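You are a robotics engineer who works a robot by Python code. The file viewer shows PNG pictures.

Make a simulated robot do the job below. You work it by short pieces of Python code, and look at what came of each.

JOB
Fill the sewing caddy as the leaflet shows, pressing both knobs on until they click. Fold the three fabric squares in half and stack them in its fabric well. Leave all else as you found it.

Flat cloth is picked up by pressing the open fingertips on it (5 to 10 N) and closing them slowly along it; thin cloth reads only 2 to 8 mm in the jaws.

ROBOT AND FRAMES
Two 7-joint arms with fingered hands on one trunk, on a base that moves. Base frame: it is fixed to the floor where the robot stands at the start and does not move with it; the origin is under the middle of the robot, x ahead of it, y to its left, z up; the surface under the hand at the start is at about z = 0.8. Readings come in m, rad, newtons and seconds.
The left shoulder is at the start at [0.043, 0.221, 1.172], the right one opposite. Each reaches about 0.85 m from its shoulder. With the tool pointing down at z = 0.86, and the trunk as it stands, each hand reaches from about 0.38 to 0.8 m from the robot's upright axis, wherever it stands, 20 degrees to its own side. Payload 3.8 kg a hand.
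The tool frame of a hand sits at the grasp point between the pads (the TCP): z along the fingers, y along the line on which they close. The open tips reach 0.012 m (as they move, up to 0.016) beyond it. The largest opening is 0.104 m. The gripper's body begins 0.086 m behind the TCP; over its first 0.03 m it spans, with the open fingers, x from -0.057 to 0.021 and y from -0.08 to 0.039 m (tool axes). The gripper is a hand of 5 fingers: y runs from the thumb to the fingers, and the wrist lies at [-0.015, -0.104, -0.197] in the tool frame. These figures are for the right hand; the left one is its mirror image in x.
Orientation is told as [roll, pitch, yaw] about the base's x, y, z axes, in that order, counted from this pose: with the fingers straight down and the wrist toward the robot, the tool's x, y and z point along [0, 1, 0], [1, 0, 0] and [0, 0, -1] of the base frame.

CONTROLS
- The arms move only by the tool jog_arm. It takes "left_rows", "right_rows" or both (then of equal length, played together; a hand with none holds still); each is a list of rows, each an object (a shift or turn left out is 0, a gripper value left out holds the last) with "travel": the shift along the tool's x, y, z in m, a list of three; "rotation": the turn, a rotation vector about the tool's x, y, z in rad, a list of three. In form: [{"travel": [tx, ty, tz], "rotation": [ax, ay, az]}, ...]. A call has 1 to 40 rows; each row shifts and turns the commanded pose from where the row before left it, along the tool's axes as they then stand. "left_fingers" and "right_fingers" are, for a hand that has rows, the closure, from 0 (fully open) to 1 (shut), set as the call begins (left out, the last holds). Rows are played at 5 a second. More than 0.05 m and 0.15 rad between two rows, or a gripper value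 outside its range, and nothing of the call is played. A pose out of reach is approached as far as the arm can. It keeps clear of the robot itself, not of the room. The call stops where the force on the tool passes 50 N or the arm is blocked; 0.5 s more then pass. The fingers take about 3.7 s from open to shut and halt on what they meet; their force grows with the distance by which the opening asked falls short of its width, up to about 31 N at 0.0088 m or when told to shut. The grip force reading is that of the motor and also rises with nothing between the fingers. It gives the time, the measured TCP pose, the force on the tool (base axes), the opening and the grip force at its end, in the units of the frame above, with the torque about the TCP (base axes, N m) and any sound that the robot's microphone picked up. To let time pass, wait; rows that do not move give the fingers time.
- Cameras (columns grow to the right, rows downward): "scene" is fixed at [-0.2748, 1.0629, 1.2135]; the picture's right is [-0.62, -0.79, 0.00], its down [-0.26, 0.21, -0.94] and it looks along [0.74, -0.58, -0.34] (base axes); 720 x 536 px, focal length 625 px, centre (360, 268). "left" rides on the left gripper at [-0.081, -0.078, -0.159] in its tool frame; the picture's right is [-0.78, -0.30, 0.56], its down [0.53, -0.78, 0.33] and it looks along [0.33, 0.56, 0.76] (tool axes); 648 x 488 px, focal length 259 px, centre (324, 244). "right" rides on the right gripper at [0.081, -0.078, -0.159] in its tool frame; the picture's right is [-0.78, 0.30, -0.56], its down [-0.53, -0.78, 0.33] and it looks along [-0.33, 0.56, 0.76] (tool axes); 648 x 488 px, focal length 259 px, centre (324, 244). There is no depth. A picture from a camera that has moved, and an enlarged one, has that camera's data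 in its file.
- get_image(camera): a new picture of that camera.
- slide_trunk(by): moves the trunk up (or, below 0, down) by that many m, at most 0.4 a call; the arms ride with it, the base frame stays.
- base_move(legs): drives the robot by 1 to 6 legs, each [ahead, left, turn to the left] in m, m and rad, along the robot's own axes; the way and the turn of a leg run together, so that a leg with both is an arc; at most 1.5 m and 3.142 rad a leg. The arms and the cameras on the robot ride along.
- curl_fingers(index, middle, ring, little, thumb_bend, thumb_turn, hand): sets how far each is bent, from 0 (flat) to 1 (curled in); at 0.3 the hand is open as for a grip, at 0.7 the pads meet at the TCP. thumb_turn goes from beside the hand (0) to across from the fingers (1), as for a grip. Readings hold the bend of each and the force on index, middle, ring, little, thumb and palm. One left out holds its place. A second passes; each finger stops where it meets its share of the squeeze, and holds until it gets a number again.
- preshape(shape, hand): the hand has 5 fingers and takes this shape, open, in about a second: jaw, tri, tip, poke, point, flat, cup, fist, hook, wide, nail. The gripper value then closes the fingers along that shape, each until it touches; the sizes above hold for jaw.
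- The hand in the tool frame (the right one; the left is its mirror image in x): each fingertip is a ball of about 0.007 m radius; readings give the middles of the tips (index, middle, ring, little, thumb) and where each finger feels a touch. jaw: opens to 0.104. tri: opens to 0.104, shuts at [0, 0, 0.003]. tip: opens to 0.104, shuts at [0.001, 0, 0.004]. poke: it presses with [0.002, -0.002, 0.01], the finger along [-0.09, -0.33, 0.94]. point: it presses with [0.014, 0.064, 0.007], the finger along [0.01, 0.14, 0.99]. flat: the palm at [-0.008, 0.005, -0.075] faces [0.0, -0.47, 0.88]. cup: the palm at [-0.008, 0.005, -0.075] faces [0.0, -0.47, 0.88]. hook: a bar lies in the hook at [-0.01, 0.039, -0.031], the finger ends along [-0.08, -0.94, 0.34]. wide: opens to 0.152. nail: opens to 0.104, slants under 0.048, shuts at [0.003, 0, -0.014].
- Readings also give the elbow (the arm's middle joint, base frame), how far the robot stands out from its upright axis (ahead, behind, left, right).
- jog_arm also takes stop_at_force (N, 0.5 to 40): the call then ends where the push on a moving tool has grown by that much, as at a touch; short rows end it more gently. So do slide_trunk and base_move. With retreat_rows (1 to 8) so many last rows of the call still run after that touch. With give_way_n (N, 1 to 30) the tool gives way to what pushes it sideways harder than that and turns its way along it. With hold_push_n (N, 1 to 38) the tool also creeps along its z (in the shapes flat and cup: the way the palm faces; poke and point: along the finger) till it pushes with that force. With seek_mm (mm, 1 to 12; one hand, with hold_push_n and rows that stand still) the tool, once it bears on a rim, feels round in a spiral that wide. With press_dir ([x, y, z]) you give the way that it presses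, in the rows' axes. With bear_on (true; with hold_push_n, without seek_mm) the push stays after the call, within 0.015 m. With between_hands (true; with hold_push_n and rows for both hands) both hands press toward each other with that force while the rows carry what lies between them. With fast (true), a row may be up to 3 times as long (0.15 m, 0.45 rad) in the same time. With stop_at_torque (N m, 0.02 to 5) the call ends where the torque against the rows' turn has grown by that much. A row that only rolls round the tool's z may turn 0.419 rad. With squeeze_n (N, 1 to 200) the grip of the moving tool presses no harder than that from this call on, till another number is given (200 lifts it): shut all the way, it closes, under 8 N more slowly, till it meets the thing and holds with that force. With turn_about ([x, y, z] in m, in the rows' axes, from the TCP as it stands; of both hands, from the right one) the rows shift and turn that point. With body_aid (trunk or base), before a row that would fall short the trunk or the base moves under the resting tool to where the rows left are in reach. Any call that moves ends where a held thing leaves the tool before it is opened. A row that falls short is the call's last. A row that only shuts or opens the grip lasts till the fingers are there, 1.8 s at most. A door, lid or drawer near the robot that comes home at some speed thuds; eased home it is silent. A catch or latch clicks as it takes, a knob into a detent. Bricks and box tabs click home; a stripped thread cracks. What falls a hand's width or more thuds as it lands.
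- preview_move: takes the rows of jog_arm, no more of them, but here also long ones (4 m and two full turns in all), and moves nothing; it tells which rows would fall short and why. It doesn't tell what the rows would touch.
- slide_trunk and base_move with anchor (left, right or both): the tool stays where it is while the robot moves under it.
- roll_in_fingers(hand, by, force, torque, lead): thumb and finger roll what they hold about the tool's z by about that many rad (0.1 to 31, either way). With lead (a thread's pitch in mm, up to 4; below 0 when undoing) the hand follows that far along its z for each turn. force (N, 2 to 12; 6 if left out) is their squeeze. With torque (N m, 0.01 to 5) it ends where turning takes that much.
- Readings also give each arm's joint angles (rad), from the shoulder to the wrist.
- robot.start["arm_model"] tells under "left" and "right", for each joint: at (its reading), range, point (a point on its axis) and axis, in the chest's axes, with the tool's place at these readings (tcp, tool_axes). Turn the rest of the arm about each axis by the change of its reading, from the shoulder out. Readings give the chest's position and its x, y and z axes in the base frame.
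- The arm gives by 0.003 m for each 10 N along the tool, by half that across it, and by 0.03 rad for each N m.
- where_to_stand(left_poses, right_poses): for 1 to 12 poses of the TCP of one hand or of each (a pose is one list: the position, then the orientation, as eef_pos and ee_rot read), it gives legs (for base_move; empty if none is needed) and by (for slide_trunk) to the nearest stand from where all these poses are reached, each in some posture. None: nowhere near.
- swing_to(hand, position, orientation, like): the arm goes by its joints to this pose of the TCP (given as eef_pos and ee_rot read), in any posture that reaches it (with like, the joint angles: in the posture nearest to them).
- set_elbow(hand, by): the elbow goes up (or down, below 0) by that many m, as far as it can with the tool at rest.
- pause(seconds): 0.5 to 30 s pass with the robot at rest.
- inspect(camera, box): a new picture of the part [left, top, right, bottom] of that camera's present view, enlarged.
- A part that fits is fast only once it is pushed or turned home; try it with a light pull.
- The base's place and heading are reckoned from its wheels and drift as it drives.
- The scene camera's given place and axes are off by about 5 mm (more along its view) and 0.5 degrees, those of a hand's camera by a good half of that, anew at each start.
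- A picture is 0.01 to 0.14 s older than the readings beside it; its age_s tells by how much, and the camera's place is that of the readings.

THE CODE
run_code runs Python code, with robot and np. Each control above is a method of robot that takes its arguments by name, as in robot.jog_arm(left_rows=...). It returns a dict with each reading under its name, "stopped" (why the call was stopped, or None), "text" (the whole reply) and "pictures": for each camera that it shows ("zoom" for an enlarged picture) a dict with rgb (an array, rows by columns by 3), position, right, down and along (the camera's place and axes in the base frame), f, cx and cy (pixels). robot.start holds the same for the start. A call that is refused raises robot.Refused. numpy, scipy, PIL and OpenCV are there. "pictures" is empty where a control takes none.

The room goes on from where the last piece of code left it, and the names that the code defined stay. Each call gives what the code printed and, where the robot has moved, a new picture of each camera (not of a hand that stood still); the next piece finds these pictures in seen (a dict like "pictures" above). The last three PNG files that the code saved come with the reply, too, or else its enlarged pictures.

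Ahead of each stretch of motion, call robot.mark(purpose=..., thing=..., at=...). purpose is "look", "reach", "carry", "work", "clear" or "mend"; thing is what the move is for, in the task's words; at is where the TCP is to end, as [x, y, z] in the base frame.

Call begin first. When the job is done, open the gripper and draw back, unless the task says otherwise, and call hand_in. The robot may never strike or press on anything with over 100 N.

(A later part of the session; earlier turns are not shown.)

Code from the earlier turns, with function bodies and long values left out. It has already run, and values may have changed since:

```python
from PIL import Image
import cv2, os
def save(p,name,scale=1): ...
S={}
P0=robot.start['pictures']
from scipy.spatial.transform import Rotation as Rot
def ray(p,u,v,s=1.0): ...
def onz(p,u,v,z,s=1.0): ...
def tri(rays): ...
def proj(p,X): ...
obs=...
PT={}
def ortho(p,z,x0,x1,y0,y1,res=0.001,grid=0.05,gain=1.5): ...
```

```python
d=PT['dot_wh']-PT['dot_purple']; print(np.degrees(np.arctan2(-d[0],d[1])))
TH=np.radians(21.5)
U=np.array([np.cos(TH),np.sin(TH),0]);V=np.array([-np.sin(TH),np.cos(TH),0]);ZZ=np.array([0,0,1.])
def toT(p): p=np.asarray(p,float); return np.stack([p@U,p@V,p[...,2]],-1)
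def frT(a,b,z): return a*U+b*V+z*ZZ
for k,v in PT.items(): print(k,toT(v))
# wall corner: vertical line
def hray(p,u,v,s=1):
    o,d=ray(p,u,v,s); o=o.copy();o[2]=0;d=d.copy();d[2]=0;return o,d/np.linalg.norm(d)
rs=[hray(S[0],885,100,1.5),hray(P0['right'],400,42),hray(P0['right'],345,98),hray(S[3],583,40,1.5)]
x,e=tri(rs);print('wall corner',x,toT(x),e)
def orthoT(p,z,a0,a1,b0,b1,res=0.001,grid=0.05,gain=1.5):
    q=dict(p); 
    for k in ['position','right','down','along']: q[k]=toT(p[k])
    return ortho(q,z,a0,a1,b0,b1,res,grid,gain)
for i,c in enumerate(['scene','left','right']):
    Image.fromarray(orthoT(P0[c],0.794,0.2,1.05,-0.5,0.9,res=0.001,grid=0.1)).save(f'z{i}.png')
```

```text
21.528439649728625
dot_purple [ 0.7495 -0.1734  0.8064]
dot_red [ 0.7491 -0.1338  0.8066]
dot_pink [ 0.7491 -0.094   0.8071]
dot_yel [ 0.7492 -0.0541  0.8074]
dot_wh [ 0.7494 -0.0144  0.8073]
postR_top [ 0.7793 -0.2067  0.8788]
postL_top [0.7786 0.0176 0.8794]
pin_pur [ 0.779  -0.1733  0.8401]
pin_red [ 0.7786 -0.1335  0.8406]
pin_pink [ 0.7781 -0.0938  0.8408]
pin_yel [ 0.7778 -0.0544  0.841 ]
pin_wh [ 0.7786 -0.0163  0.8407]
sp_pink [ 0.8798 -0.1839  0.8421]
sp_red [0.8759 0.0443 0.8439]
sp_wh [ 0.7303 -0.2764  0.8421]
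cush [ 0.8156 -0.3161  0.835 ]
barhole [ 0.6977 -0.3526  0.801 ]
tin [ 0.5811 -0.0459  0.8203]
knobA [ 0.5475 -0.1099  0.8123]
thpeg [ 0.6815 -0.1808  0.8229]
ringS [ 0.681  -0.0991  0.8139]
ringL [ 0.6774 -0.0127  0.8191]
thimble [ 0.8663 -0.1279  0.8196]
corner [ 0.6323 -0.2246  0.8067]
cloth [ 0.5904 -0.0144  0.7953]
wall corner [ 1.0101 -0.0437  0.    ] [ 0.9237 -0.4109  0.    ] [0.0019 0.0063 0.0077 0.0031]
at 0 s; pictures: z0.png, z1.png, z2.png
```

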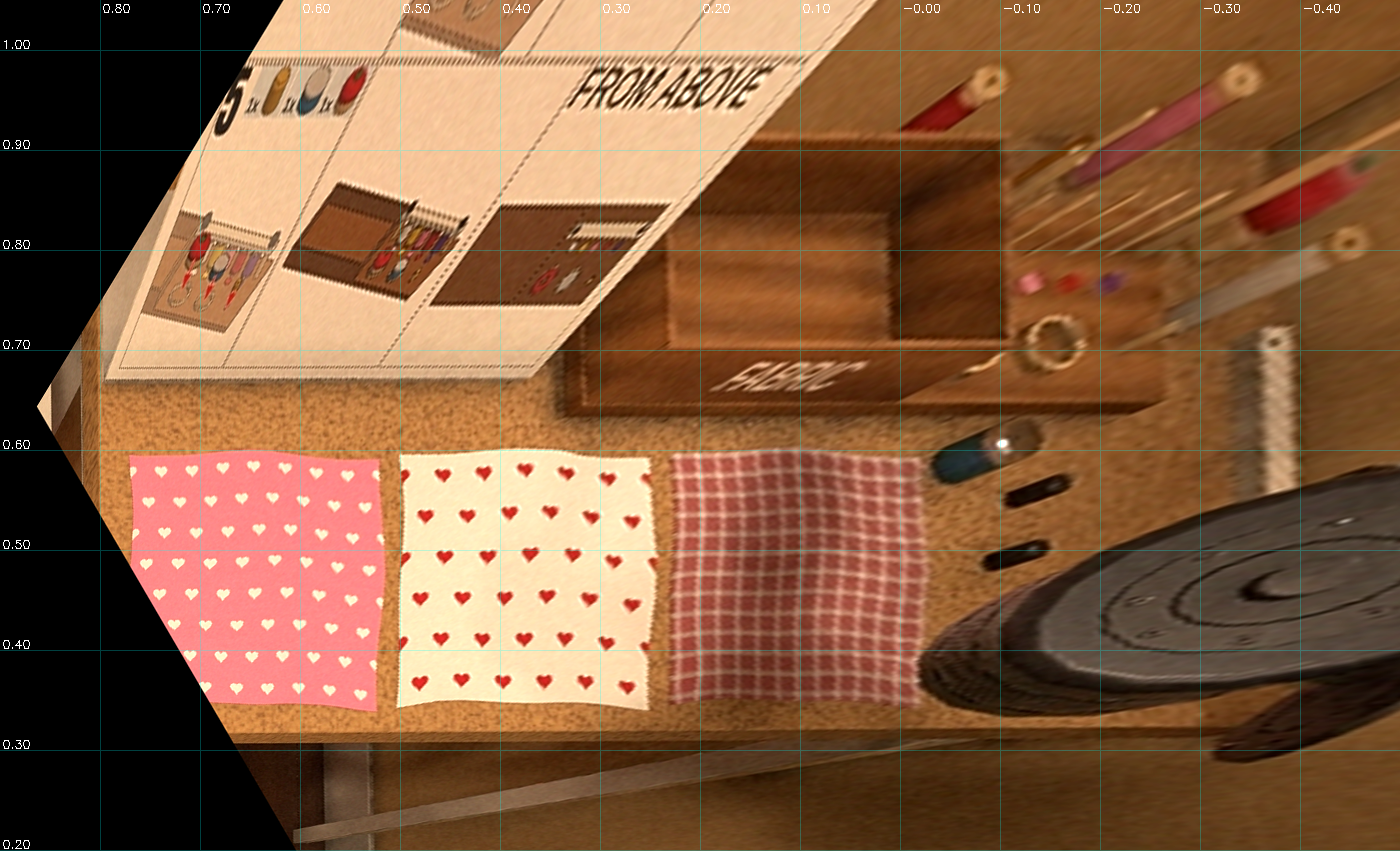

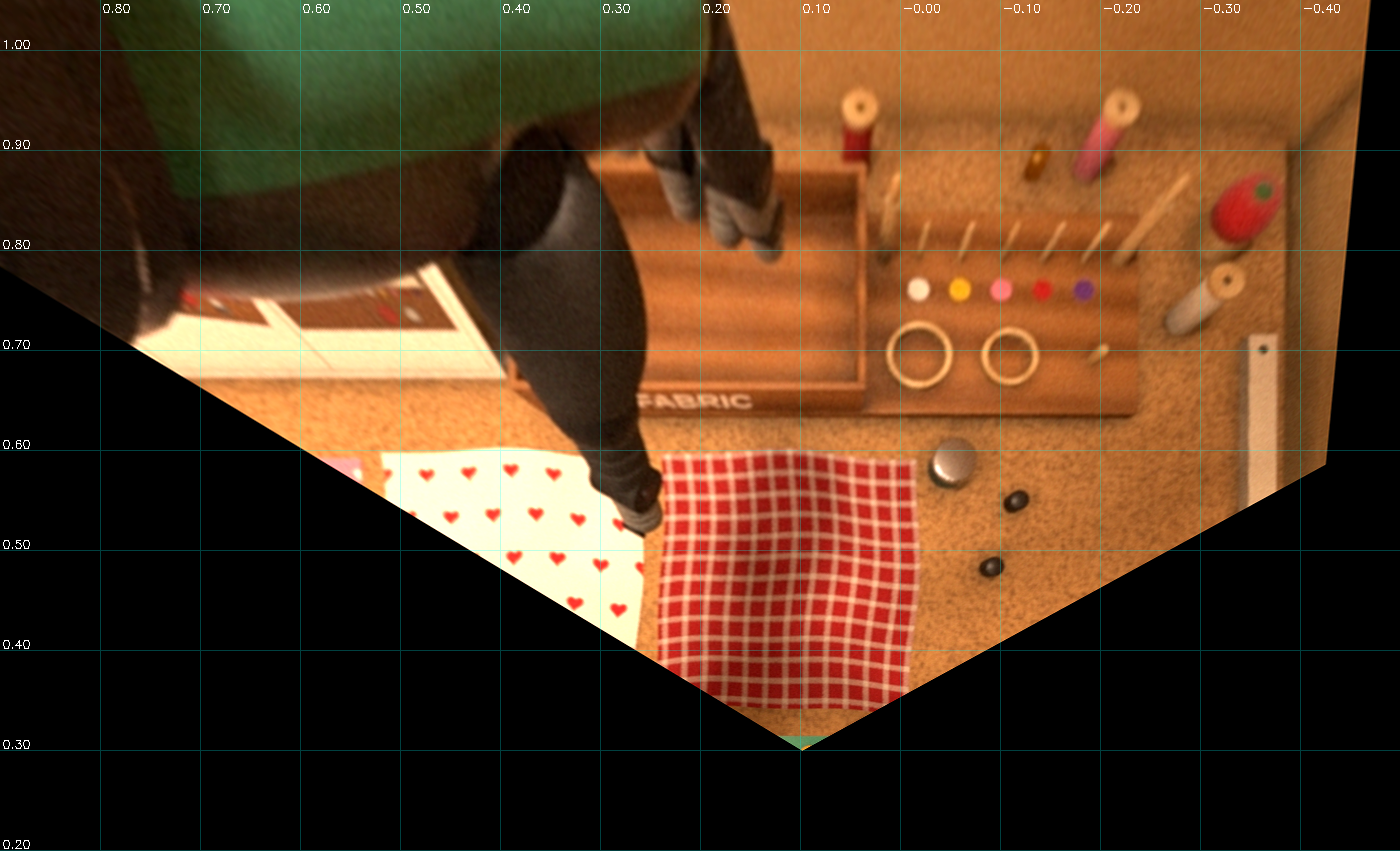

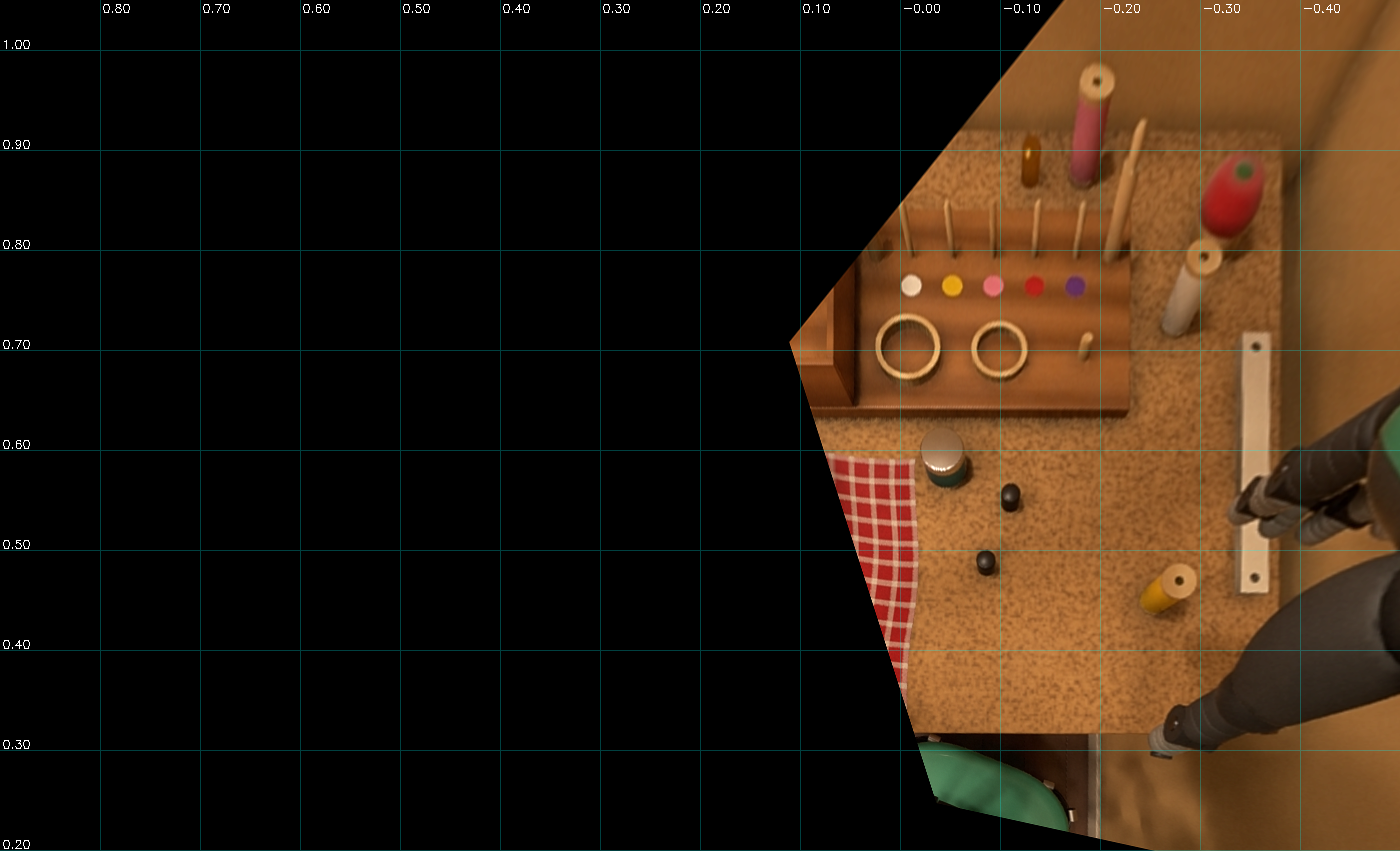

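```python
def ony(p,u,v,y):
    o,d=ray(p,u,v); return o+d*(y-o[1])/d[1]
for uv in [(650,352),(625,500),(700,420),(615,520),(712,255)]:
    print(uv,[ony(P0['scene'],*uv,y) for y in (0.0,0.1)])
r=robot.inspect(camera='scene',box=[480,180,720,536]); save(r['pictures']['zoom'],'z0.png',1.5)
r=robot.inspect(camera='right',box=[0,300,330,488]); save(r['pictures']['zoom'],'z1.png',1.5)
for nm,pos in [('pink',frT(0.88,-0.184,0.835)),('red',frT(0.876,0.044,0.835)),('pinpur',frT(0.779,-0.173,0.89)),('cush',frT(0.8156,-0.316,0.82))]:
    for pitch in (0,-0.35):
        try:
            r=robot.where_to_stand(left_poses=[list(pos)+[0,pitch,TH]])
            print(nm,pitch,r['text'])
        except Exception as e: print(e)
```

```text
(650, 352) [array([0.2085, 0.    , 0.6784]), array([0.163 , 0.1   , 0.7288])]
(625, 500) [array([0.2071, 0.    , 0.3444]), array([0.1617, 0.1   , 0.4262])]
(700, 420) [array([0.1016, 0.    , 0.5874]), array([0.0662, 0.1   , 0.6463])]
(615, 520) [array([0.2202, 0.    , 0.285 ]), array([0.1737, 0.1   , 0.3723])]
(712, 255) [array([0.1357, 0.    , 0.8866]), array([0.0971, 0.1   , 0.9173])]
pink 0 legs: [[0.15, 0.0, 0.0], [0.0, 0.0, -0.262]]
by: -0.1
pink -0.35 legs: [[0.075, 0.0, 0.0], [0.0, 0.0, -0.262]]
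by: -0.2
red 0 legs: [[0.15, 0.0, 0.0]]
by: -0.1
red -0.35 legs: [[0.075, 0.0, 0.0]]
by: -0.1
pinpur 0 legs: [[0.15, 0.0, 0.0]]
by: -0.1
pinpur -0.35 legs: [[0.075, 0.0, 0.0]]
by: -0.1
cush 0 legs: [[0.15, 0.0, 0.0], [0.0, 0.0, -0.524]]
by: -0.1
cush -0.35 legs: [[0.15, 0.0, 0.0], [0.0, 0.0, -0.262]]
by: -0.1
at 0 s; pictures: scene, z0.png, z1.png
```

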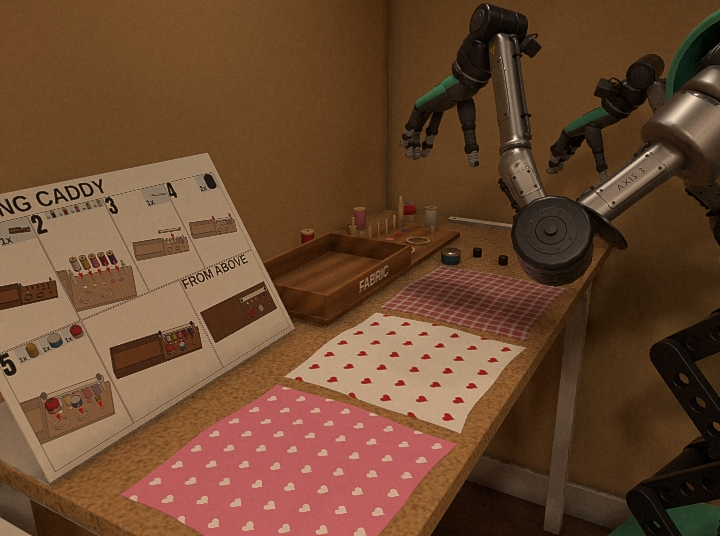

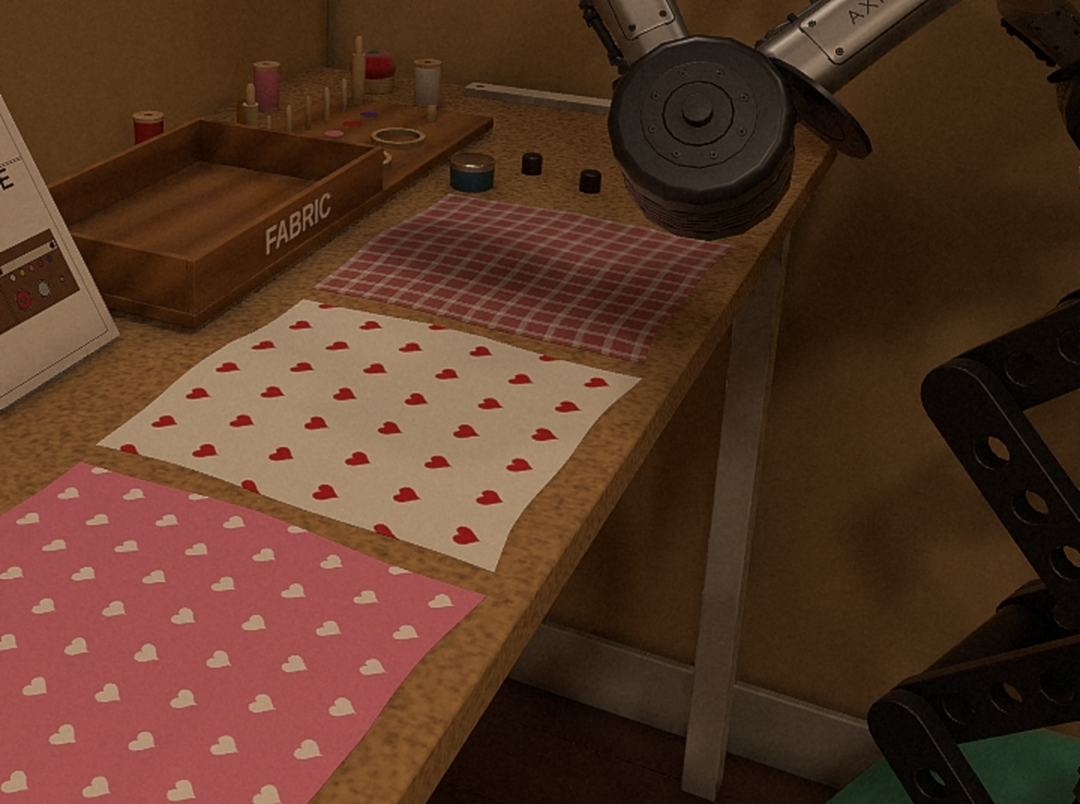

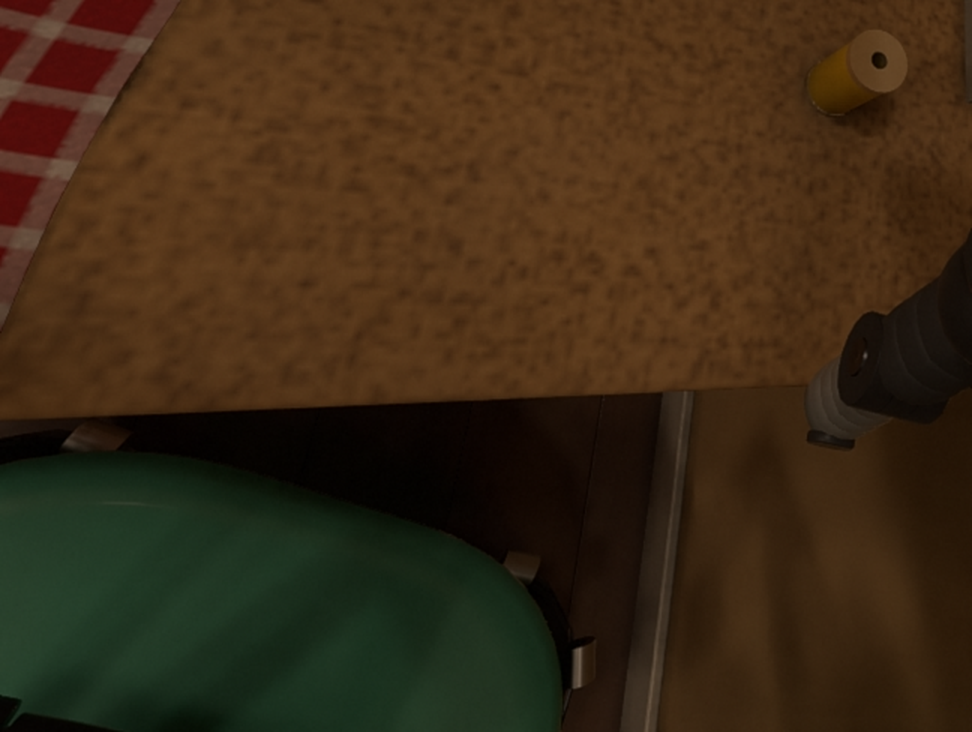

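```python
W={}
def savg(p,name,scale=1.5,gain=2.0,gamma=1.0):
    a=np.asarray(p['rgb']).astype(float)/255
    a=np.clip(a*gain,0,1)**gamma
    im=Image.fromarray((a*255).astype(np.uint8))
    im=im.resize((int(im.width*scale),int(im.height*scale)),Image.LANCZOS); im.save(name)
for i,(c,b) in enumerate([('scene',[330,130,450,230]),('right',[290,0,450,130]),('left',[380,0,500,90])]):
    r=robot.inspect(camera=c,box=b)
    W[i]=r['pictures']['zoom']
    savg(W[i],f'z{i}.png',gain=2.8)
```

```text
at 0 s; pictures: z0.png, z1.png, z2.png
```

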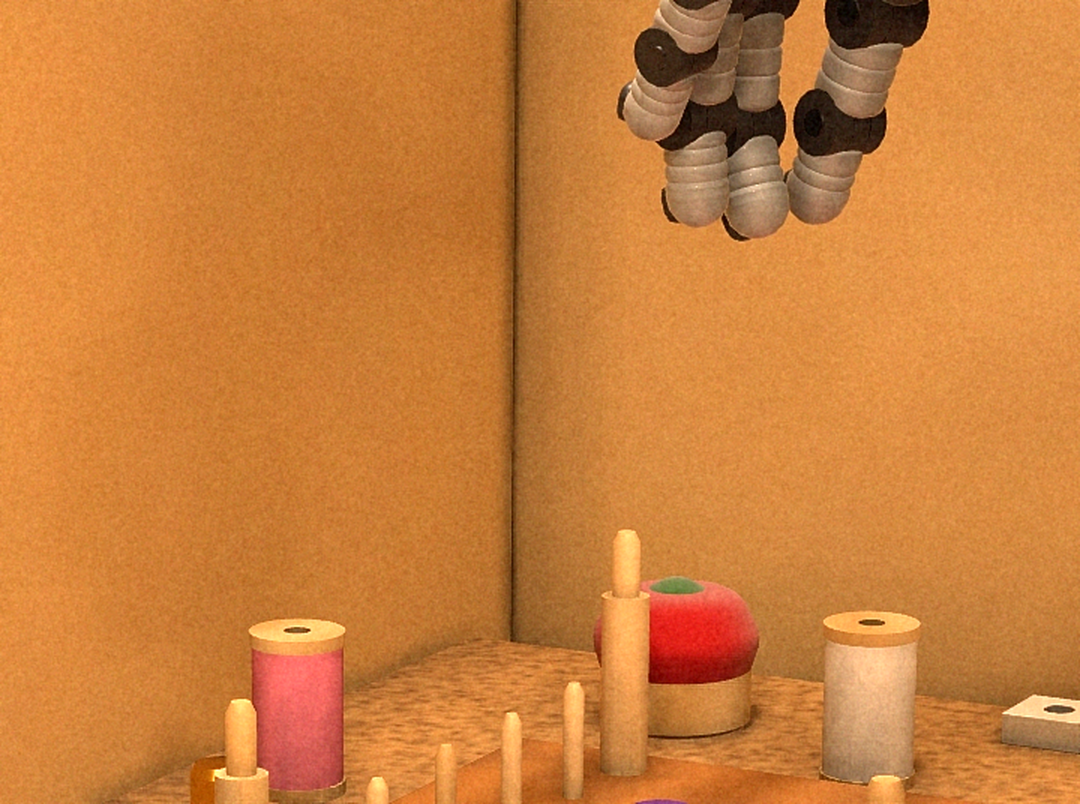

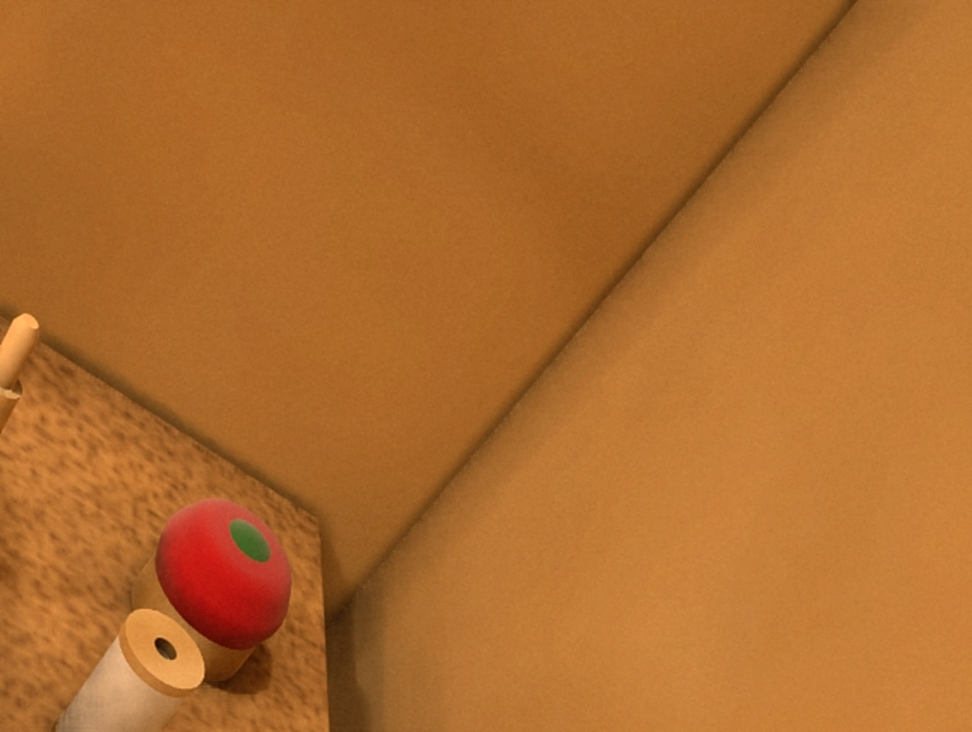

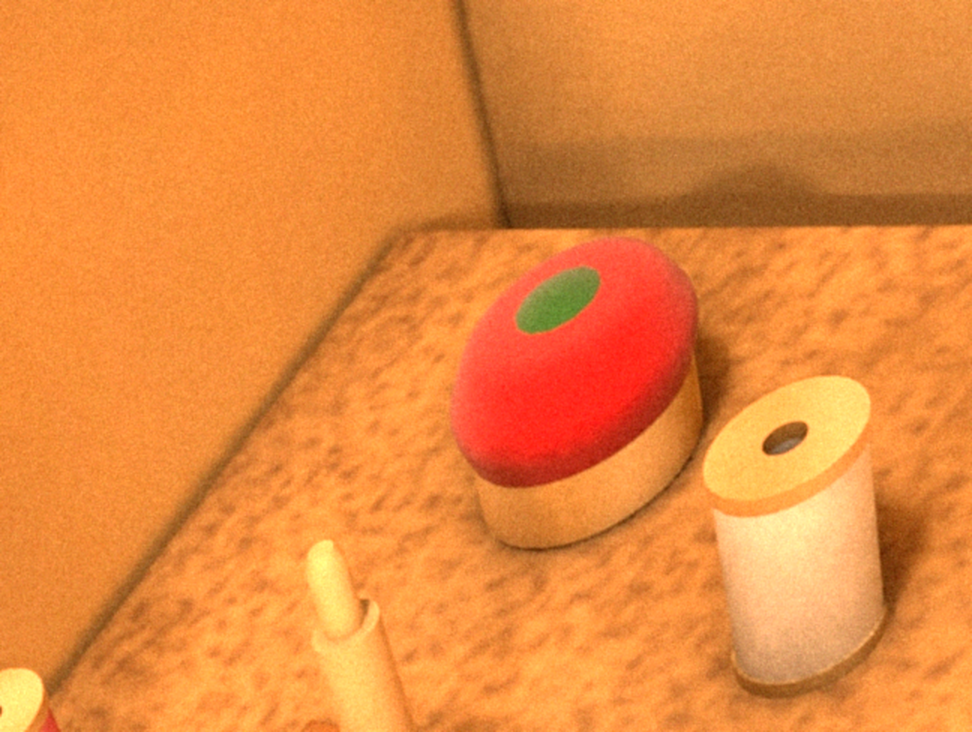

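```python
rs=[hray(W[0],513,630,1.5),hray(W[0],516,100,1.5),hray(W[1],853,3,1.5),hray(W[1],360,590,1.5),hray(W[2],506,220,1.5),hray(W[2],460,5,1.5)]
x,e=tri(rs);print('wall corner',toT(x),e)
x,e=tri(rs[:4]);print('wall corner',toT(x),e)
x,e=tri([ray(W[0],478,639,1.5),ray(W[1],319,514,1.5),ray(W[2],405,231,1.5)]);print('table corner',toT(x),e)
AM=robot.start['arm_model']
def fk_chest(h,q):
    m=AM[h]; R=np.eye(3); t=np.zeros(3); pts=[];axs=[]
    for i in range(7):
        p=np.array(m['point'][i]); a=np.array(m['axis'][i]); a=a/np.linalg.norm(a)
        pts.append(R@p+t); axs.append(R@a)
        Ri=Rot.from_rotvec(a*(q[i]-m['at'][i])).as_matrix()
        t=t+R@(p-Ri@p); R=R@Ri
    return R@np.array(m['tcp'])+t, R@np.array(m['tool_axes']).T, np.array(pts),np.array(axs)
R0=np.array([[0,1,0],[1,0,0],[0,0,-1.]]).T
def Rrpy(rpy): return Rot.from_euler('xyz',rpy).as_matrix()@R0
def rpyR(R): return Rot.from_matrix(R@R0.T).as_euler('xyz')
st=robot.start
C=np.array(st['chest axes']); cp=np.array(st['chest position'])
for h in ['left','right']:
    p,R,pts,_=fk_chest(h,st[h+'_joint angles'])
    for M in (C,C.T):
        print(h,M@p+cp,st[h+'_eef_pos'],rpyR(M@R),st[h+'_ee_rot'],M@pts[3]+cp,st[h+'_elbow'])
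for h in ['left','right']:
    p,R,pts,axs=fk_chest(h,st[h+'_joint angles'])
    print(h,(pts-p)@R,axs@R)
```

```text
wall corner [ 0.9319 -0.4243  0.    ] [0.0001 0.0015 0.0015 0.     0.0012 0.0016]
wall corner [ 0.9324 -0.4237  0.    ] [0.0008 0.0008 0.0007 0.0007]
table corner [ 0.9259 -0.3847  0.7906] [0.0034 0.0022 0.0027]
left [0.4631 0.3126 1.1522] [0.4457, 0.3126, 1.0477] [ 0.004  -0.2369 -0.0021] [0.002, -0.007, -0.002] [0.1936 0.422  1.0285] [0.155, 0.4219, 0.9891]
left [0.4455 0.3126 1.0479] [0.4457, 0.3126, 1.0477] [ 0.0034 -0.0066 -0.002 ] [0.002, -0.007, -0.002] [0.1549 0.4219 0.989 ] [0.155, 0.4219, 0.9891]
right [ 0.461  -0.0511  1.0742] [0.4255, -0.0506, 0.972] [-0.0013 -0.2266 -0.0078] [-0.003, 0.005, -0.007] [ 0.2122 -0.1664  0.9471] [0.1541, -0.166, 0.9061]
right [ 0.4257 -0.0511  0.9725] [0.4255, -0.0506, 0.972] [-0.0033  0.0037 -0.0076] [-0.003, 0.005, -0.007] [ 0.1545 -0.1665  0.9055] [0.1541, -0.166, 0.9061]
left [[-0.1608 -0.4013 -0.1269]
 [-0.0918 -0.4014 -0.1267]
 [-0.0327 -0.3761 -0.0672]
 [ 0.1086 -0.2912  0.0573]
 [ 0.0905 -0.216  -0.0195]
 [ 0.015  -0.1044 -0.1972]
 [ 0.015  -0.0713 -0.1533]] [[-1.      0.002  -0.0033]
 [ 0.0032  0.919  -0.3944]
 [-0.6755 -0.2889 -0.6784]
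 [-0.7295  0.3952  0.5583]
 [ 0.339  -0.5002  0.7969]
 [-0.933  -0.2873  0.2165]
 [ 0.     -0.6018 -0.7987]]
right [[-0.1045 -0.3825 -0.1973]
 [-0.1735 -0.382  -0.197 ]
 [-0.1609 -0.3557 -0.1145]
 [-0.1172 -0.2701  0.0684]
 [-0.0761 -0.202  -0.0063]
 [-0.015  -0.1044 -0.1972]
 [-0.015  -0.0714 -0.1533]] [[-1.      0.0076  0.0033]
 [-0.0062 -0.9524  0.3048]
 [ 0.1449  0.3008  0.9426]
 [-0.8682  0.4957 -0.0247]
 [ 0.2742  0.4375 -0.8564]
 [-0.9533  0.2414 -0.1819]
 [ 0.      0.6018  0.7986]]
at 0 s; pictures: none, as the robot has not moved
```

```python
from scipy.optimize import least_squares
def Rz(t): return Rot.from_euler('z',t).as_matrix()
def RT(yaw=0,pitch=0,roll=0):
    """tool orientation, degrees, relative to the table. pitch>0: fingers lean forward (about tool x); roll about tool y"""
    R=Rz(TH+np.radians(yaw))@R0
    return R@Rot.from_euler('x',-np.radians(pitch)).as_matrix()@Rot.from_euler('y',np.radians(roll)).as_matrix()
print(toT(RT(0,15)[:,2]))
CP0=np.array([0.0036-0.0008,0.0001+0.0044,1.1759]); CR0=np.array(robot.start['chest axes']).T
def chest_for(a,b,head,dz=0):
    Rb=Rz(TH+np.radians(head)); return frT(a,b,0)+Rb@np.array([0.003,0,1.1759+dz]),Rb@CR0
def ik(h,p,R,chest,q0,wq=0.0,qn=None,elb=None):
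    cp,CR=chest; pc=CR.T@(p-cp); Rc=CR.T@R
    lo,hi=np.array(AM[h]['range']).T
    def f(q):
        pp,RR,pts,_=fk_chest(h,q)
        r=[pp-pc,0.2*Rot.from_matrix(RR@Rc.T).as_rotvec()]
        r.append(wq*(q-(q0 if qn is None else qn)))
        if elb is not None: r.append(np.atleast_1d(elb(CR@pts[3]+cp)))
        return np.concatenate(r)
    s=least_squares(f,np.clip(q0,lo+1e-3,hi-1e-3),bounds=(lo,hi),xtol=1e-6,ftol=1e-8,max_nfev=60)
    pp,RR,pts,_=fk_chest(h,s.x)
    return s.x,np.linalg.norm(s.fun[:6]),(CR@pts.T).T+cp
Q0={h:np.array(robot.start[h+'_joint angles']) for h in ['left','right']}
poses={
'R pin wh':('right',(0.779,-0.015,0.89),RT(0)),
'R pin yel':('right',(0.779,-0.054,0.89),RT(0)),
'R white':('right',(0.730,-0.276,0.83),RT(0)),
'R pink':('right',(0.88,-0.184,0.83),RT(0,15)),
'R bar':('right',(0.585,-0.353,0.80),RT(-90)),
'R barpl':('right',(0.779,-0.095,0.89),RT(0)),
'R knobA':('right',(0.5475,-0.11,0.81),RT(0)),
'R knobB':('right',(0.48,-0.085,0.81),RT(0)),
'R tin':('right',(0.581,-0.046,0.81),RT(0)),
'R cush':('right',(0.816,-0.316,0.815),RT(0)),
'R thimble':('right',(0.866,-0.128,0.81),RT(0)),
'L red':('left',(0.876,0.044,0.83),RT(0,15)),
'L pur':('left',(0.87,0.22,0.83),RT(0,15)),
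'L pin pur':('left',(0.779,-0.173,0.85),RT(-20,15)),
'L knobB':('left',(0.48,-0.085,0.81),RT(-30)),
'L postL':('left',(0.779,0.018,0.88),RT(-10)),
}
for stand in [(0.15,0.0,0),(0.16,-0.01,-8)]:
    print(stand); ch=chest_for(*stand)
    for k,(h,p,R) in poses.items():
        q,e,pts=ik(h,frT(*p),R,ch,Q0[h],wq=0.003)
        print(f'{k:10s}',round(e,4),q.round(2),toT(pts[3]).round(3))
r=robot.preview_move(right_rows=[{'travel':[-0.026,0.088,0.1],'rotation':[0,0,-0.2]}]); print(r['text'], r.keys())
```

```text
[ 0.2588 -0.     -0.9659]
(0.15, 0.0, 0)
R pin wh   0.0001 [ 0.79 -0.2  -0.34  1.33 -0.18 -1.43  0.37] [ 0.393 -0.152  0.968]
R pin yel  0.0001 [ 0.76 -0.14 -0.29  1.4  -0.14 -1.45  0.31] [ 0.389 -0.171  0.959]
R white    0.0001 [ 0.46  0.16  0.06  1.67  0.18 -1.38 -0.05] [ 0.318 -0.271  0.911]
R pink     0.0001 [ 0.81  0.08 -0.19  1.06  0.04 -0.84  0.18] [ 0.402 -0.238  0.967]
R bar      0.0001 [ 0.25 -0.    0.08  1.87 -0.69 -1.86  1.23] [ 0.261 -0.222  0.886]
R barpl    0.0001 [ 0.74 -0.08 -0.24  1.46 -0.09 -1.46  0.24] [ 0.385 -0.19   0.952]
R knobA    0.0001 [-0.08  0.11 -0.37  2.28 -0.2  -1.45  0.36] [ 0.163 -0.244  0.88 ]
R knobB    0.0001 [-0.23  0.22 -0.55  2.43 -0.34 -1.47  0.53] [ 0.119 -0.271  0.892]
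R tin      0.0 [ 0.1   0.02 -0.52  2.08 -0.29 -1.49  0.46] [ 0.214 -0.213  0.879]
R cush     0.0001 [ 0.77  0.22  0.03  1.14  0.24 -1.17 -0.13] [ 0.389 -0.287  0.963]
R thimble  0.0003 [ 1.   -0.05 -0.21  0.77 -0.   -1.02  0.22] [ 0.437 -0.199  1.01 ]
L red      0.0002 [ 0.94 -0.04 -0.56  0.91 -0.1  -0.86  0.62] [0.424 0.195 0.993]
L pur      0.0001 [ 0.8   0.26 -0.34  1.13  0.21 -0.84  0.25] [0.394 0.285 0.968]
L pin pur  0.0002 [ 0.9  -0.29 -0.75  0.96 -0.09 -0.91  0.56] [0.401 0.118 0.993]
L knobB    0.0001 [ 0.32  0.22 -1.03  2.12 -0.05 -1.48  0.57] [0.267 0.259 0.89 ]
L postL    0.0001 [ 0.88  0.05 -0.59  1.34  0.21 -1.36  0.41] [0.414 0.22  0.979]
(0.16, -0.01, -8)
R pin wh   0.0001 [ 0.85 -0.34 -0.42  1.17 -0.2  -1.37  0.39] [ 0.386 -0.154  0.988]
R pin yel  0.0001 [ 0.82 -0.28 -0.38  1.26 -0.16 -1.39  0.32] [ 0.382 -0.173  0.977]
R white    0.0001 [ 0.54  0.08 -0.09  1.58  0.14 -1.35 -0.04] [ 0.315 -0.275  0.919]
R pink     0.0002 [ 0.91 -0.07 -0.29  0.89  0.01 -0.78  0.18] [ 0.401 -0.237  0.989]
R bar      0.0001 [ 0.31 -0.04 -0.09  1.79 -0.71 -1.87  1.27] [ 0.259 -0.232  0.891]
R barpl    0.0001 [ 0.79 -0.21 -0.34  1.33 -0.11 -1.41  0.25] [ 0.379 -0.193  0.968]
R knobA    0.0001 [ 0.01  0.09 -0.53  2.2  -0.22 -1.46  0.36] [ 0.165 -0.246  0.878]
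R knobB    0.0001 [-0.12  0.2  -0.7   2.35 -0.34 -1.49  0.51] [ 0.12  -0.268  0.884]
R tin      0.0 [ 0.16 -0.04 -0.66  1.99 -0.3  -1.48  0.46] [ 0.212 -0.212  0.882]
R cush     0.0002 [ 0.87  0.09 -0.09  1.01  0.2  -1.12 -0.12] [ 0.386 -0.29   0.979]
R thimble  0.0008 [ 1.18 -0.23 -0.26  0.43 -0.03 -0.87  0.23] [ 0.44  -0.197  1.059]
L red      0.0001 [ 0.77  0.17 -0.48  1.22 -0.07 -0.98  0.63] [0.435 0.212 0.958]
L pur      0.0001 [ 0.6   0.44 -0.21  1.37  0.25 -0.91  0.3 ] [0.398 0.299 0.949]
L pin pur  0.0001 [ 0.79 -0.08 -0.71  1.26 -0.09 -1.03  0.59] [0.423 0.133 0.959]
L knobB    0.0001 [ 0.23  0.34 -0.96  2.25 -0.09 -1.51  0.65] [0.292 0.27  0.892]
L postL    0.0001 [ 0.76  0.25 -0.5   1.57  0.24 -1.44  0.46] [0.432 0.233 0.958]
every row is in reach
right fingertips at the last pose, as now bent (base frame): [[0.568, -0.061, 0.869], [0.573, -0.077, 0.868], [0.576, -0.094, 0.872], [0.577, -0.109, 0.891], [0.455, -0.089, 0.87]] dict_keys(['stopped', 'text', 'every row is in reach', 'right fingertips at the last pose, as now bent (base frame)', 'pictures'])
at 0 s; pictures: scene
```

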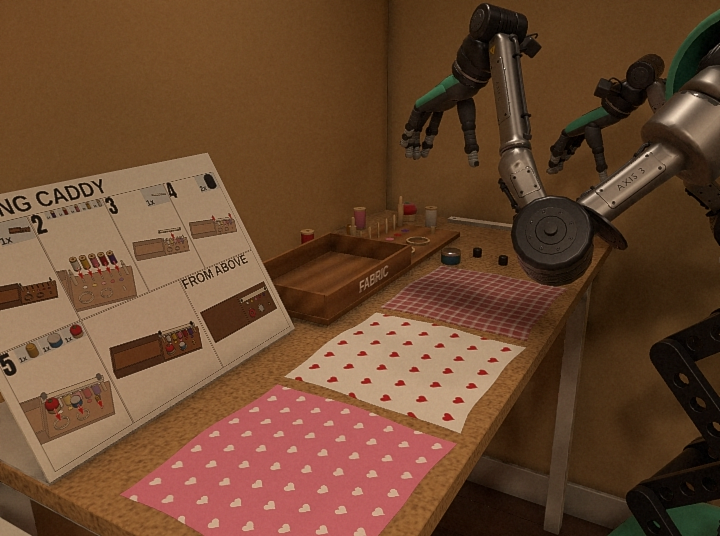

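```python
from scipy.spatial.transform import Slerp
ST=dict(robot.start); LOG=[]
def upd(r):
    global ST
    for k,v in r.items():
        if k not in('pictures','text'): ST[k]=v
    LOG.append({k:v for k,v in r.items() if k!='pictures'})
    return r
def pose(h): return np.array(ST[h+'_eef_pos'],float),Rrpy(ST[h+'_ee_rot'])
def show(h,r=None):
    p,R=pose(h); e=np.degrees(Rot.from_matrix(Rz(-TH)@R@R0.T).as_euler('xyz'))
    print(h,'t',ST['clock'],'T',toT(p),'rpy',e.round(1),'w',ST[h+'_width'],'grip',ST[h+'_finger_force'],'F',toT(np.array(ST[h+'_ft_force'])).round(1),'ff',ST[h+'_finger forces'],'elbow',toT(np.array(ST[h+'_elbow'])).round(3),'q',np.round(ST[h+'_joint angles'],2), 'stopped:',ST.get('stopped'))
def dense(p0,R0_,wps,blend=0.04):
    P=[np.array(p0)]+[np.array(w[0],float) for w in wps]; Rs=[R0_]+[w[1] for w in wps]
    n=len(P); sl=Slerp(np.arange(n),Rot.from_matrix(np.array(Rs)))
    def lin(t):
        i=min(int(t),n-2); return P[i]+(P[i+1]-P[i])*(t-i)
    L=[max(np.linalg.norm(P[i+1]-P[i]),1e-6) for i in range(n-1)]
    ts=np.linspace(0,n-1,200*(n-1)+1); pts=np.array([lin(t) for t in ts])
    for i in range(1,n-1):
        b=min(blend,0.5*L[i-1],0.5*L[i]); t0=i-b/L[i-1]; t1=i+b/L[i]
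        A,B,Cc=lin(t0),P[i],lin(t1)
        for j,t in enumerate(ts):
            if t0<t<t1:
                u=0.5*(t-t0)/(i-t0) if t<i else 0.5+0.5*(t-i)/(t1-i)
                pts[j]=(1-u)**2*A+2*u*(1-u)*B+u*u*Cc
    return pts,sl(ts)
def plan(p0,R0_,wps,v=0.035,w=0.12,blend=0.04,n=None,ease=True):
    pts,rs=dense(p0,R0_,wps,blend)
    ds=np.maximum(np.linalg.norm(np.diff(pts,axis=0),axis=1)/v,(rs[:-1].inv()*rs[1:]).magnitude()/w)+1e-9
    s=np.r_[0,np.cumsum(ds)]
    if n is None: n=int(np.ceil(s[-1]+(1.6 if ease and s[-1]>0.6 else 0)))
    n=max(n,1)
    wt=np.ones(n)
    if ease and n>=3:
        wt[0]=0.5; wt[-1]=0.3; wt[-2]=0.7 if n>3 else 1
    u=np.cumsum(wt)/wt.sum()*s[-1]
    idx=np.interp(u,s,np.arange(len(s)))
    PP=np.stack([np.interp(idx,np.arange(len(s)),pts[:,k]) for k in range(3)],1)
    RR=Slerp(np.arange(len(s)),rs)(np.clip(idx,0,len(s)-1)).as_matrix()
    return PP,RR
def torows(p0,R0_,PP,RR):
    rows=[];p,R=p0,R0_
    for q,Q in zip(PP,RR):
        rows.append({'travel':[float(x) for x in R.T@(q-p)],'rotation':[float(x) for x in Rot.from_matrix(R.T@Q).as_rotvec()]}); p,R=q,Q
    return rows
def rows_for(h,wps,**k):
    p0,Rr=pose(h); wps=[(frT(*w[0]),Rr if w[1] is None else w[1]) for w in wps]
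    PP,RR=plan(p0,Rr,wps,**k); return torows(p0,Rr,PP,RR)
ZERO={'travel':[0,0,0],'rotation':[0,0,0]}
def clos(width): return float(np.clip(1-width/0.104,0,1))
def go(h,wps,width=None,v=0.035,w=0.12,blend=0.04,n=None,ease=True,pad=0,check=True,**k):
    rows=rows_for(h,wps,v=v,w=w,blend=blend,n=n,ease=ease)+[ZERO]*pad
    if check:
        pr=robot.preview_move(**{h+'_rows':rows})
        if 'every row is in reach' not in pr['text']:
            print('PREVIEW:',pr['text']); raise RuntimeError('not in reach')
    a={h+'_rows':rows}
    if width is not None: a[h+'_fingers']=clos(width)
    r=upd(robot.jog_arm(**a,**k)); show(h)
    if 'sound' in r['text'] or 'heard' in r['text']: print([l for l in r['text'].split('\n') if 'sound' in l or 'heard' in l])
    return r
def mark(purpose,thing,atT): robot.mark(purpose=purpose,thing=thing,at=[round(float(x),4) for x in frT(*atT)])
def zoom(cam,XT,half=54,name=None,gain=1.8,scale=1.5):
    p=robot.get_image(camera=cam)['pictures'][cam]
    u,v=proj(p,frT(*XT)); H,Wd=p['rgb'].shape[:2]; hh=half*H/Wd
    u=np.clip(u,half,Wd-half); v=np.clip(v,hh,H-hh)
    z=robot.inspect(camera=cam,box=[int(round(u-half)),int(round(v-hh)),int(round(u+half)),int(round(v+hh))])['pictures']['zoom']
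    z['tool']={h:pose(h) for h in('left','right')}; z['cam']=cam
    if name: savg(z,name,scale=scale,gain=gain)
    return z
y=onz(S[5],398,569,0.842,1.5); print(toT(y))
zy0=zoom('right',toT(y)-[0,0,0.02],name='z0.png')
mark('reach','yellow spool',(0.448,-0.255,0.83))
r=upd(robot.preshape(shape='tri',hand='right')); print(r['text'])
```

```text
[ 0.4508 -0.2529  0.842 ]
clock: 0.9
left_eef_pos: [0.4457, 0.3125, 1.0477]
left_ee_rot: [0.002, -0.007, -0.002]
left_ft_force: [0.0, 0.1, 0.1]
left_wrist_torque: [-0.01, 0.01, -0.01]
left_width: 0.1037
left_finger_force: 0.0
left_shape: jaw
left_bend: [0.3, 0.3, 0.3, 0.3, 0.3, 0.97]
left_finger forces: [0.0, 0.0, 0.1, 0.0, 0.0, 0.0]
left_fingertips: [[-0.0057, 0.0583, 0.0024], [0.0105, 0.0598, 0.0043], [0.0287, 0.0595, 0.0002], [0.0433, 0.0575, -0.0188], [0.0, -0.059, 0.0017]]
left_joint angles: [0.527, 0.744, 0.141, 2.246, 0.812, -1.913, 0.368]
left_elbow: [0.155, 0.4219, 0.9891]
right_eef_pos: [0.4254, -0.0506, 0.972]
right_ee_rot: [-0.003, 0.005, -0.007]
right_ft_force: [-0.1, -0.1, 0.0]
right_wrist_torque: [0.02, -0.02, 0.0]
right_width: 0.1022
right_finger_force: 0.1
right_shape: tri
right_bend: [0.31, 0.3, 0.92, 0.92, 0.3, 0.97]
right_finger forces: [0.0, 0.0, 0.0, 0.0, 0.1, 0.0]
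right_fingertips: [[0.0083, 0.0581, 0.003], [-0.009, 0.059, 0.0035], [-0.0246, -0.008, -0.0502], [-0.0359, -0.0105, -0.0555], [0.0006, -0.0585, 0.0022]]
right_joint angles: [0.421, -0.14, -0.494, 2.26, -0.312, -2.005, 0.307]
right_elbow: [0.1541, -0.166, 0.9061]
trunk travel left (down, up): [-0.248, 0.208]
robot x, y, heading: [0.0008, -0.0044, -0.001]
stands out: [0.52, 0.34, 0.5, 0.3]
chest position: [0.0036, 0.0001, 1.1759]
chest axes: [[0.9934, 0.0, -0.1149], [0.0, 1.0, -0.0001], [0.1149, 0.0001, 0.9934]]
at 1 s; pictures: scene, z0.png
```

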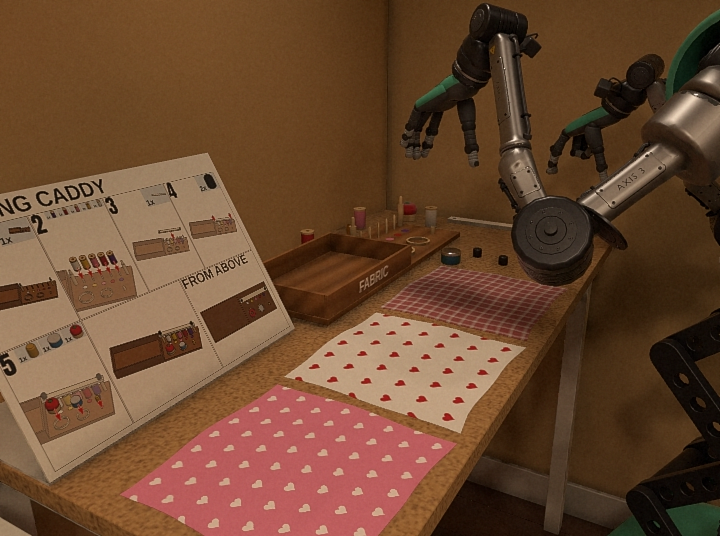

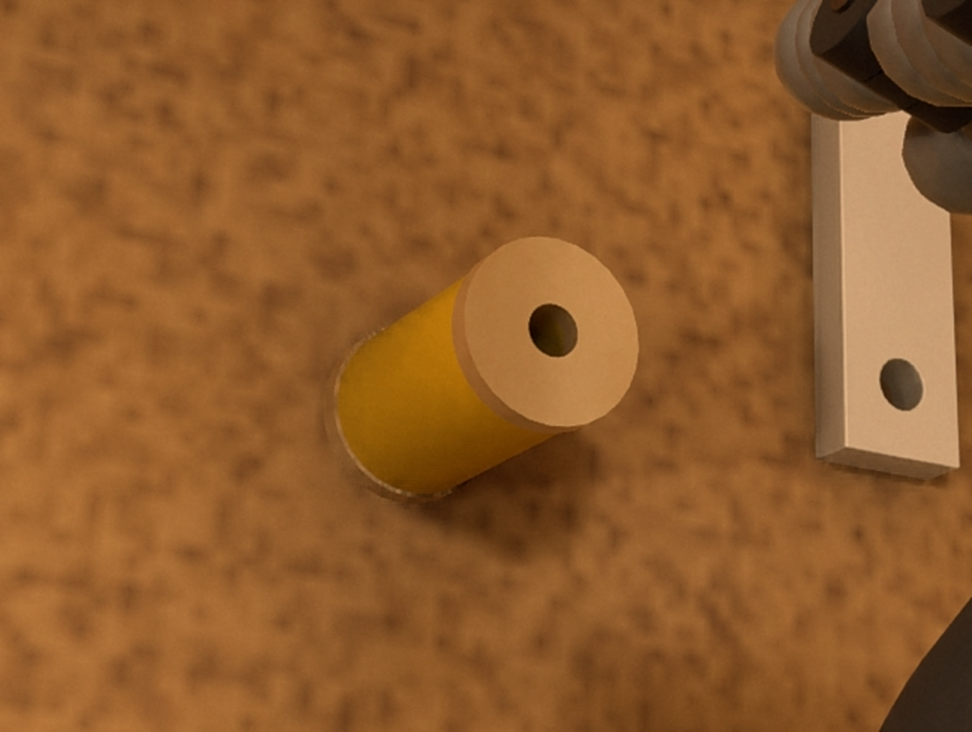

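```python
r=go('right',[((0.4508,-0.2529,0.91),RT(-21.5)),((0.4508,-0.2529,0.868),RT(-21.5))],width=0.052)
print(ST['right_fingertips'])
zy1=zoom('right',(0.4508,-0.2529,0.835),half=70,name='z0.png')
```

```text
right t 2.5 T [ 0.4505 -0.2536  0.8676] rpy [ -0.2   0.  -21.6] w 0.0513 grip 0.0 F [ 0.1 -0.1  0.1] ff [0.0, 0.0, 0.1, 0.0, 0.0, 0.0] elbow [ 0.068 -0.32   0.917] q [ 0.52  0.23 -0.57  1.93  0.06 -1.61  0.61] stopped: None
[[0.0085, 0.0327, 0.0042], [-0.0087, 0.0333, 0.0028], [-0.0244, -0.0066, -0.0556], [-0.0353, -0.0081, -0.0615], [0.0003, -0.0328, 0.0031]]
at 3 s; pictures: scene, right, z0.png
```

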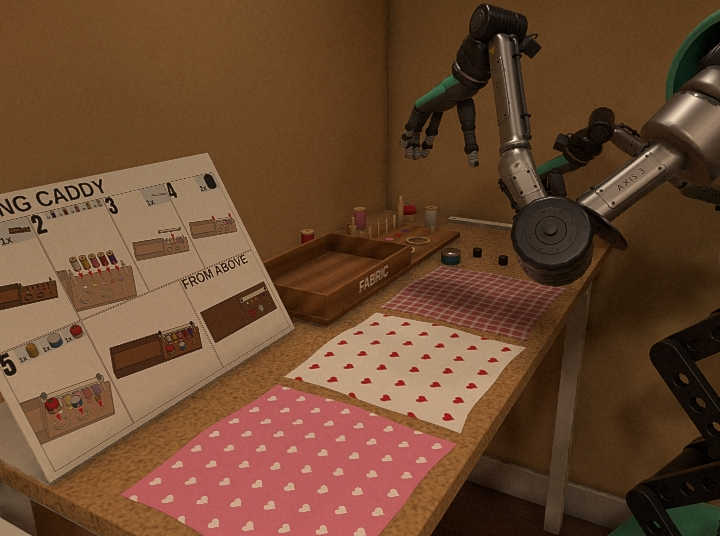

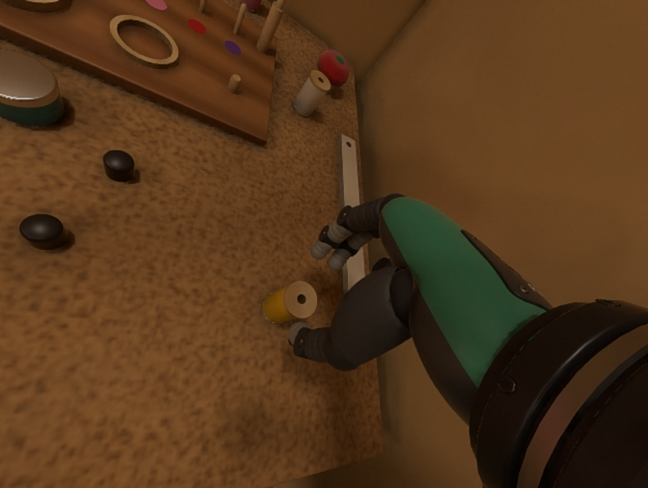

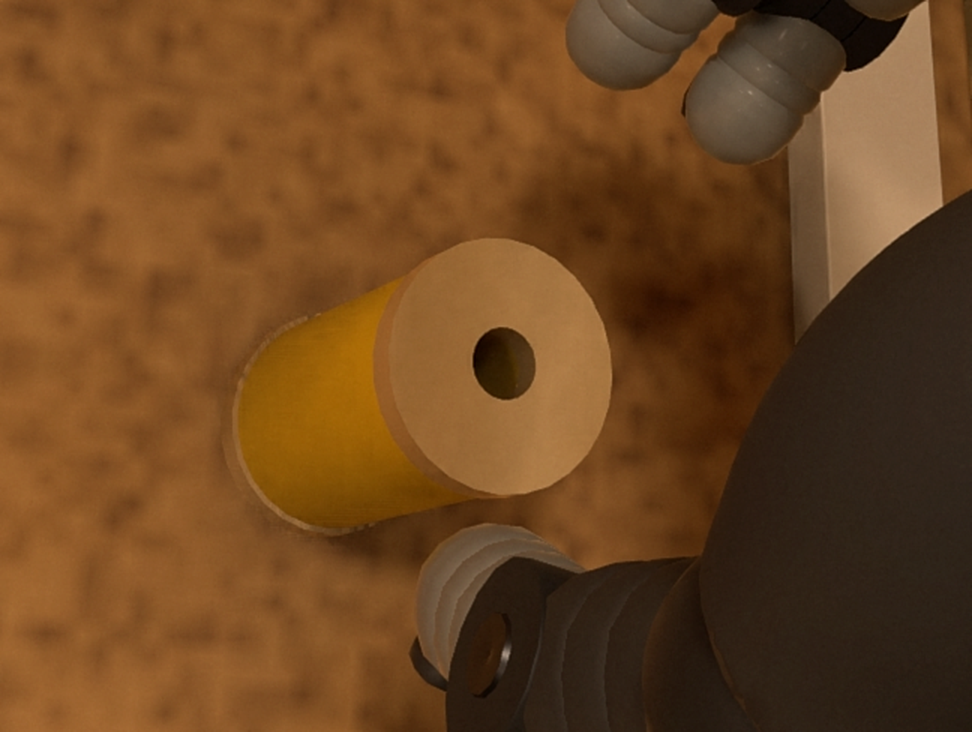

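```python
x,e=tri([ray(zy0,553,330,1.5),ray(zy1,504,363,1.5)]); print(toT(x),e)
def circ(c,R,r,n=72):
    t=np.linspace(0,2*np.pi,n,endpoint=False); return c+r*(np.outer(np.cos(t),R[:,0])+np.outer(np.sin(t),R[:,1]))
def overlay(z,curves=(),pts=(),name='z0.png',gain=1.8,scale=1.5):
    a=np.clip(np.asarray(z['rgb']).astype(float)*gain,0,255).astype(np.uint8)
    a=cv2.resize(a,None,fx=scale,fy=scale,interpolation=cv2.INTER_CUBIC)
    for c in curves:
        uv=proj(z,c)*scale-0.5
        for u,v in uv:
            if abs(u)<5000 and abs(v)<5000: cv2.circle(a,(int(round(u)),int(round(v))),1,(0,255,255),-1)
    for q in pts:
        u,v=proj(z,q)*scale-0.5; cv2.drawMarker(a,(int(round(u)),int(round(v))),(0,255,0),cv2.MARKER_CROSS,14,1)
    Image.fromarray(a).save(name)
def ballring(z,c,r=0.007):
    d=c-np.array(z['position']); d/=np.linalg.norm(d); e1=np.cross(d,[0,0,1.]); e1/=np.linalg.norm(e1); e2=np.cross(d,e1)
    return circ(c,np.stack([e1,e2,d],1),r,36)
def tipsW(h):
    p,R=pose(h); return p+np.array(ST[h+'_fingertips'])@R.T
tp=tipsW('right')
overlay(zy1,[circ(x,np.eye(3),0.014),circ(x,np.eye(3),0.004,24),circ(x-[0,0,0.048],np.eye(3),0.014)]+[ballring(zy1,t) for t in tp[[0,1,4]]],[x])
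```

```text
[ 0.4498 -0.2512  0.8438] [0.0008 0.0008]
at 3 s; pictures: z0.png
```

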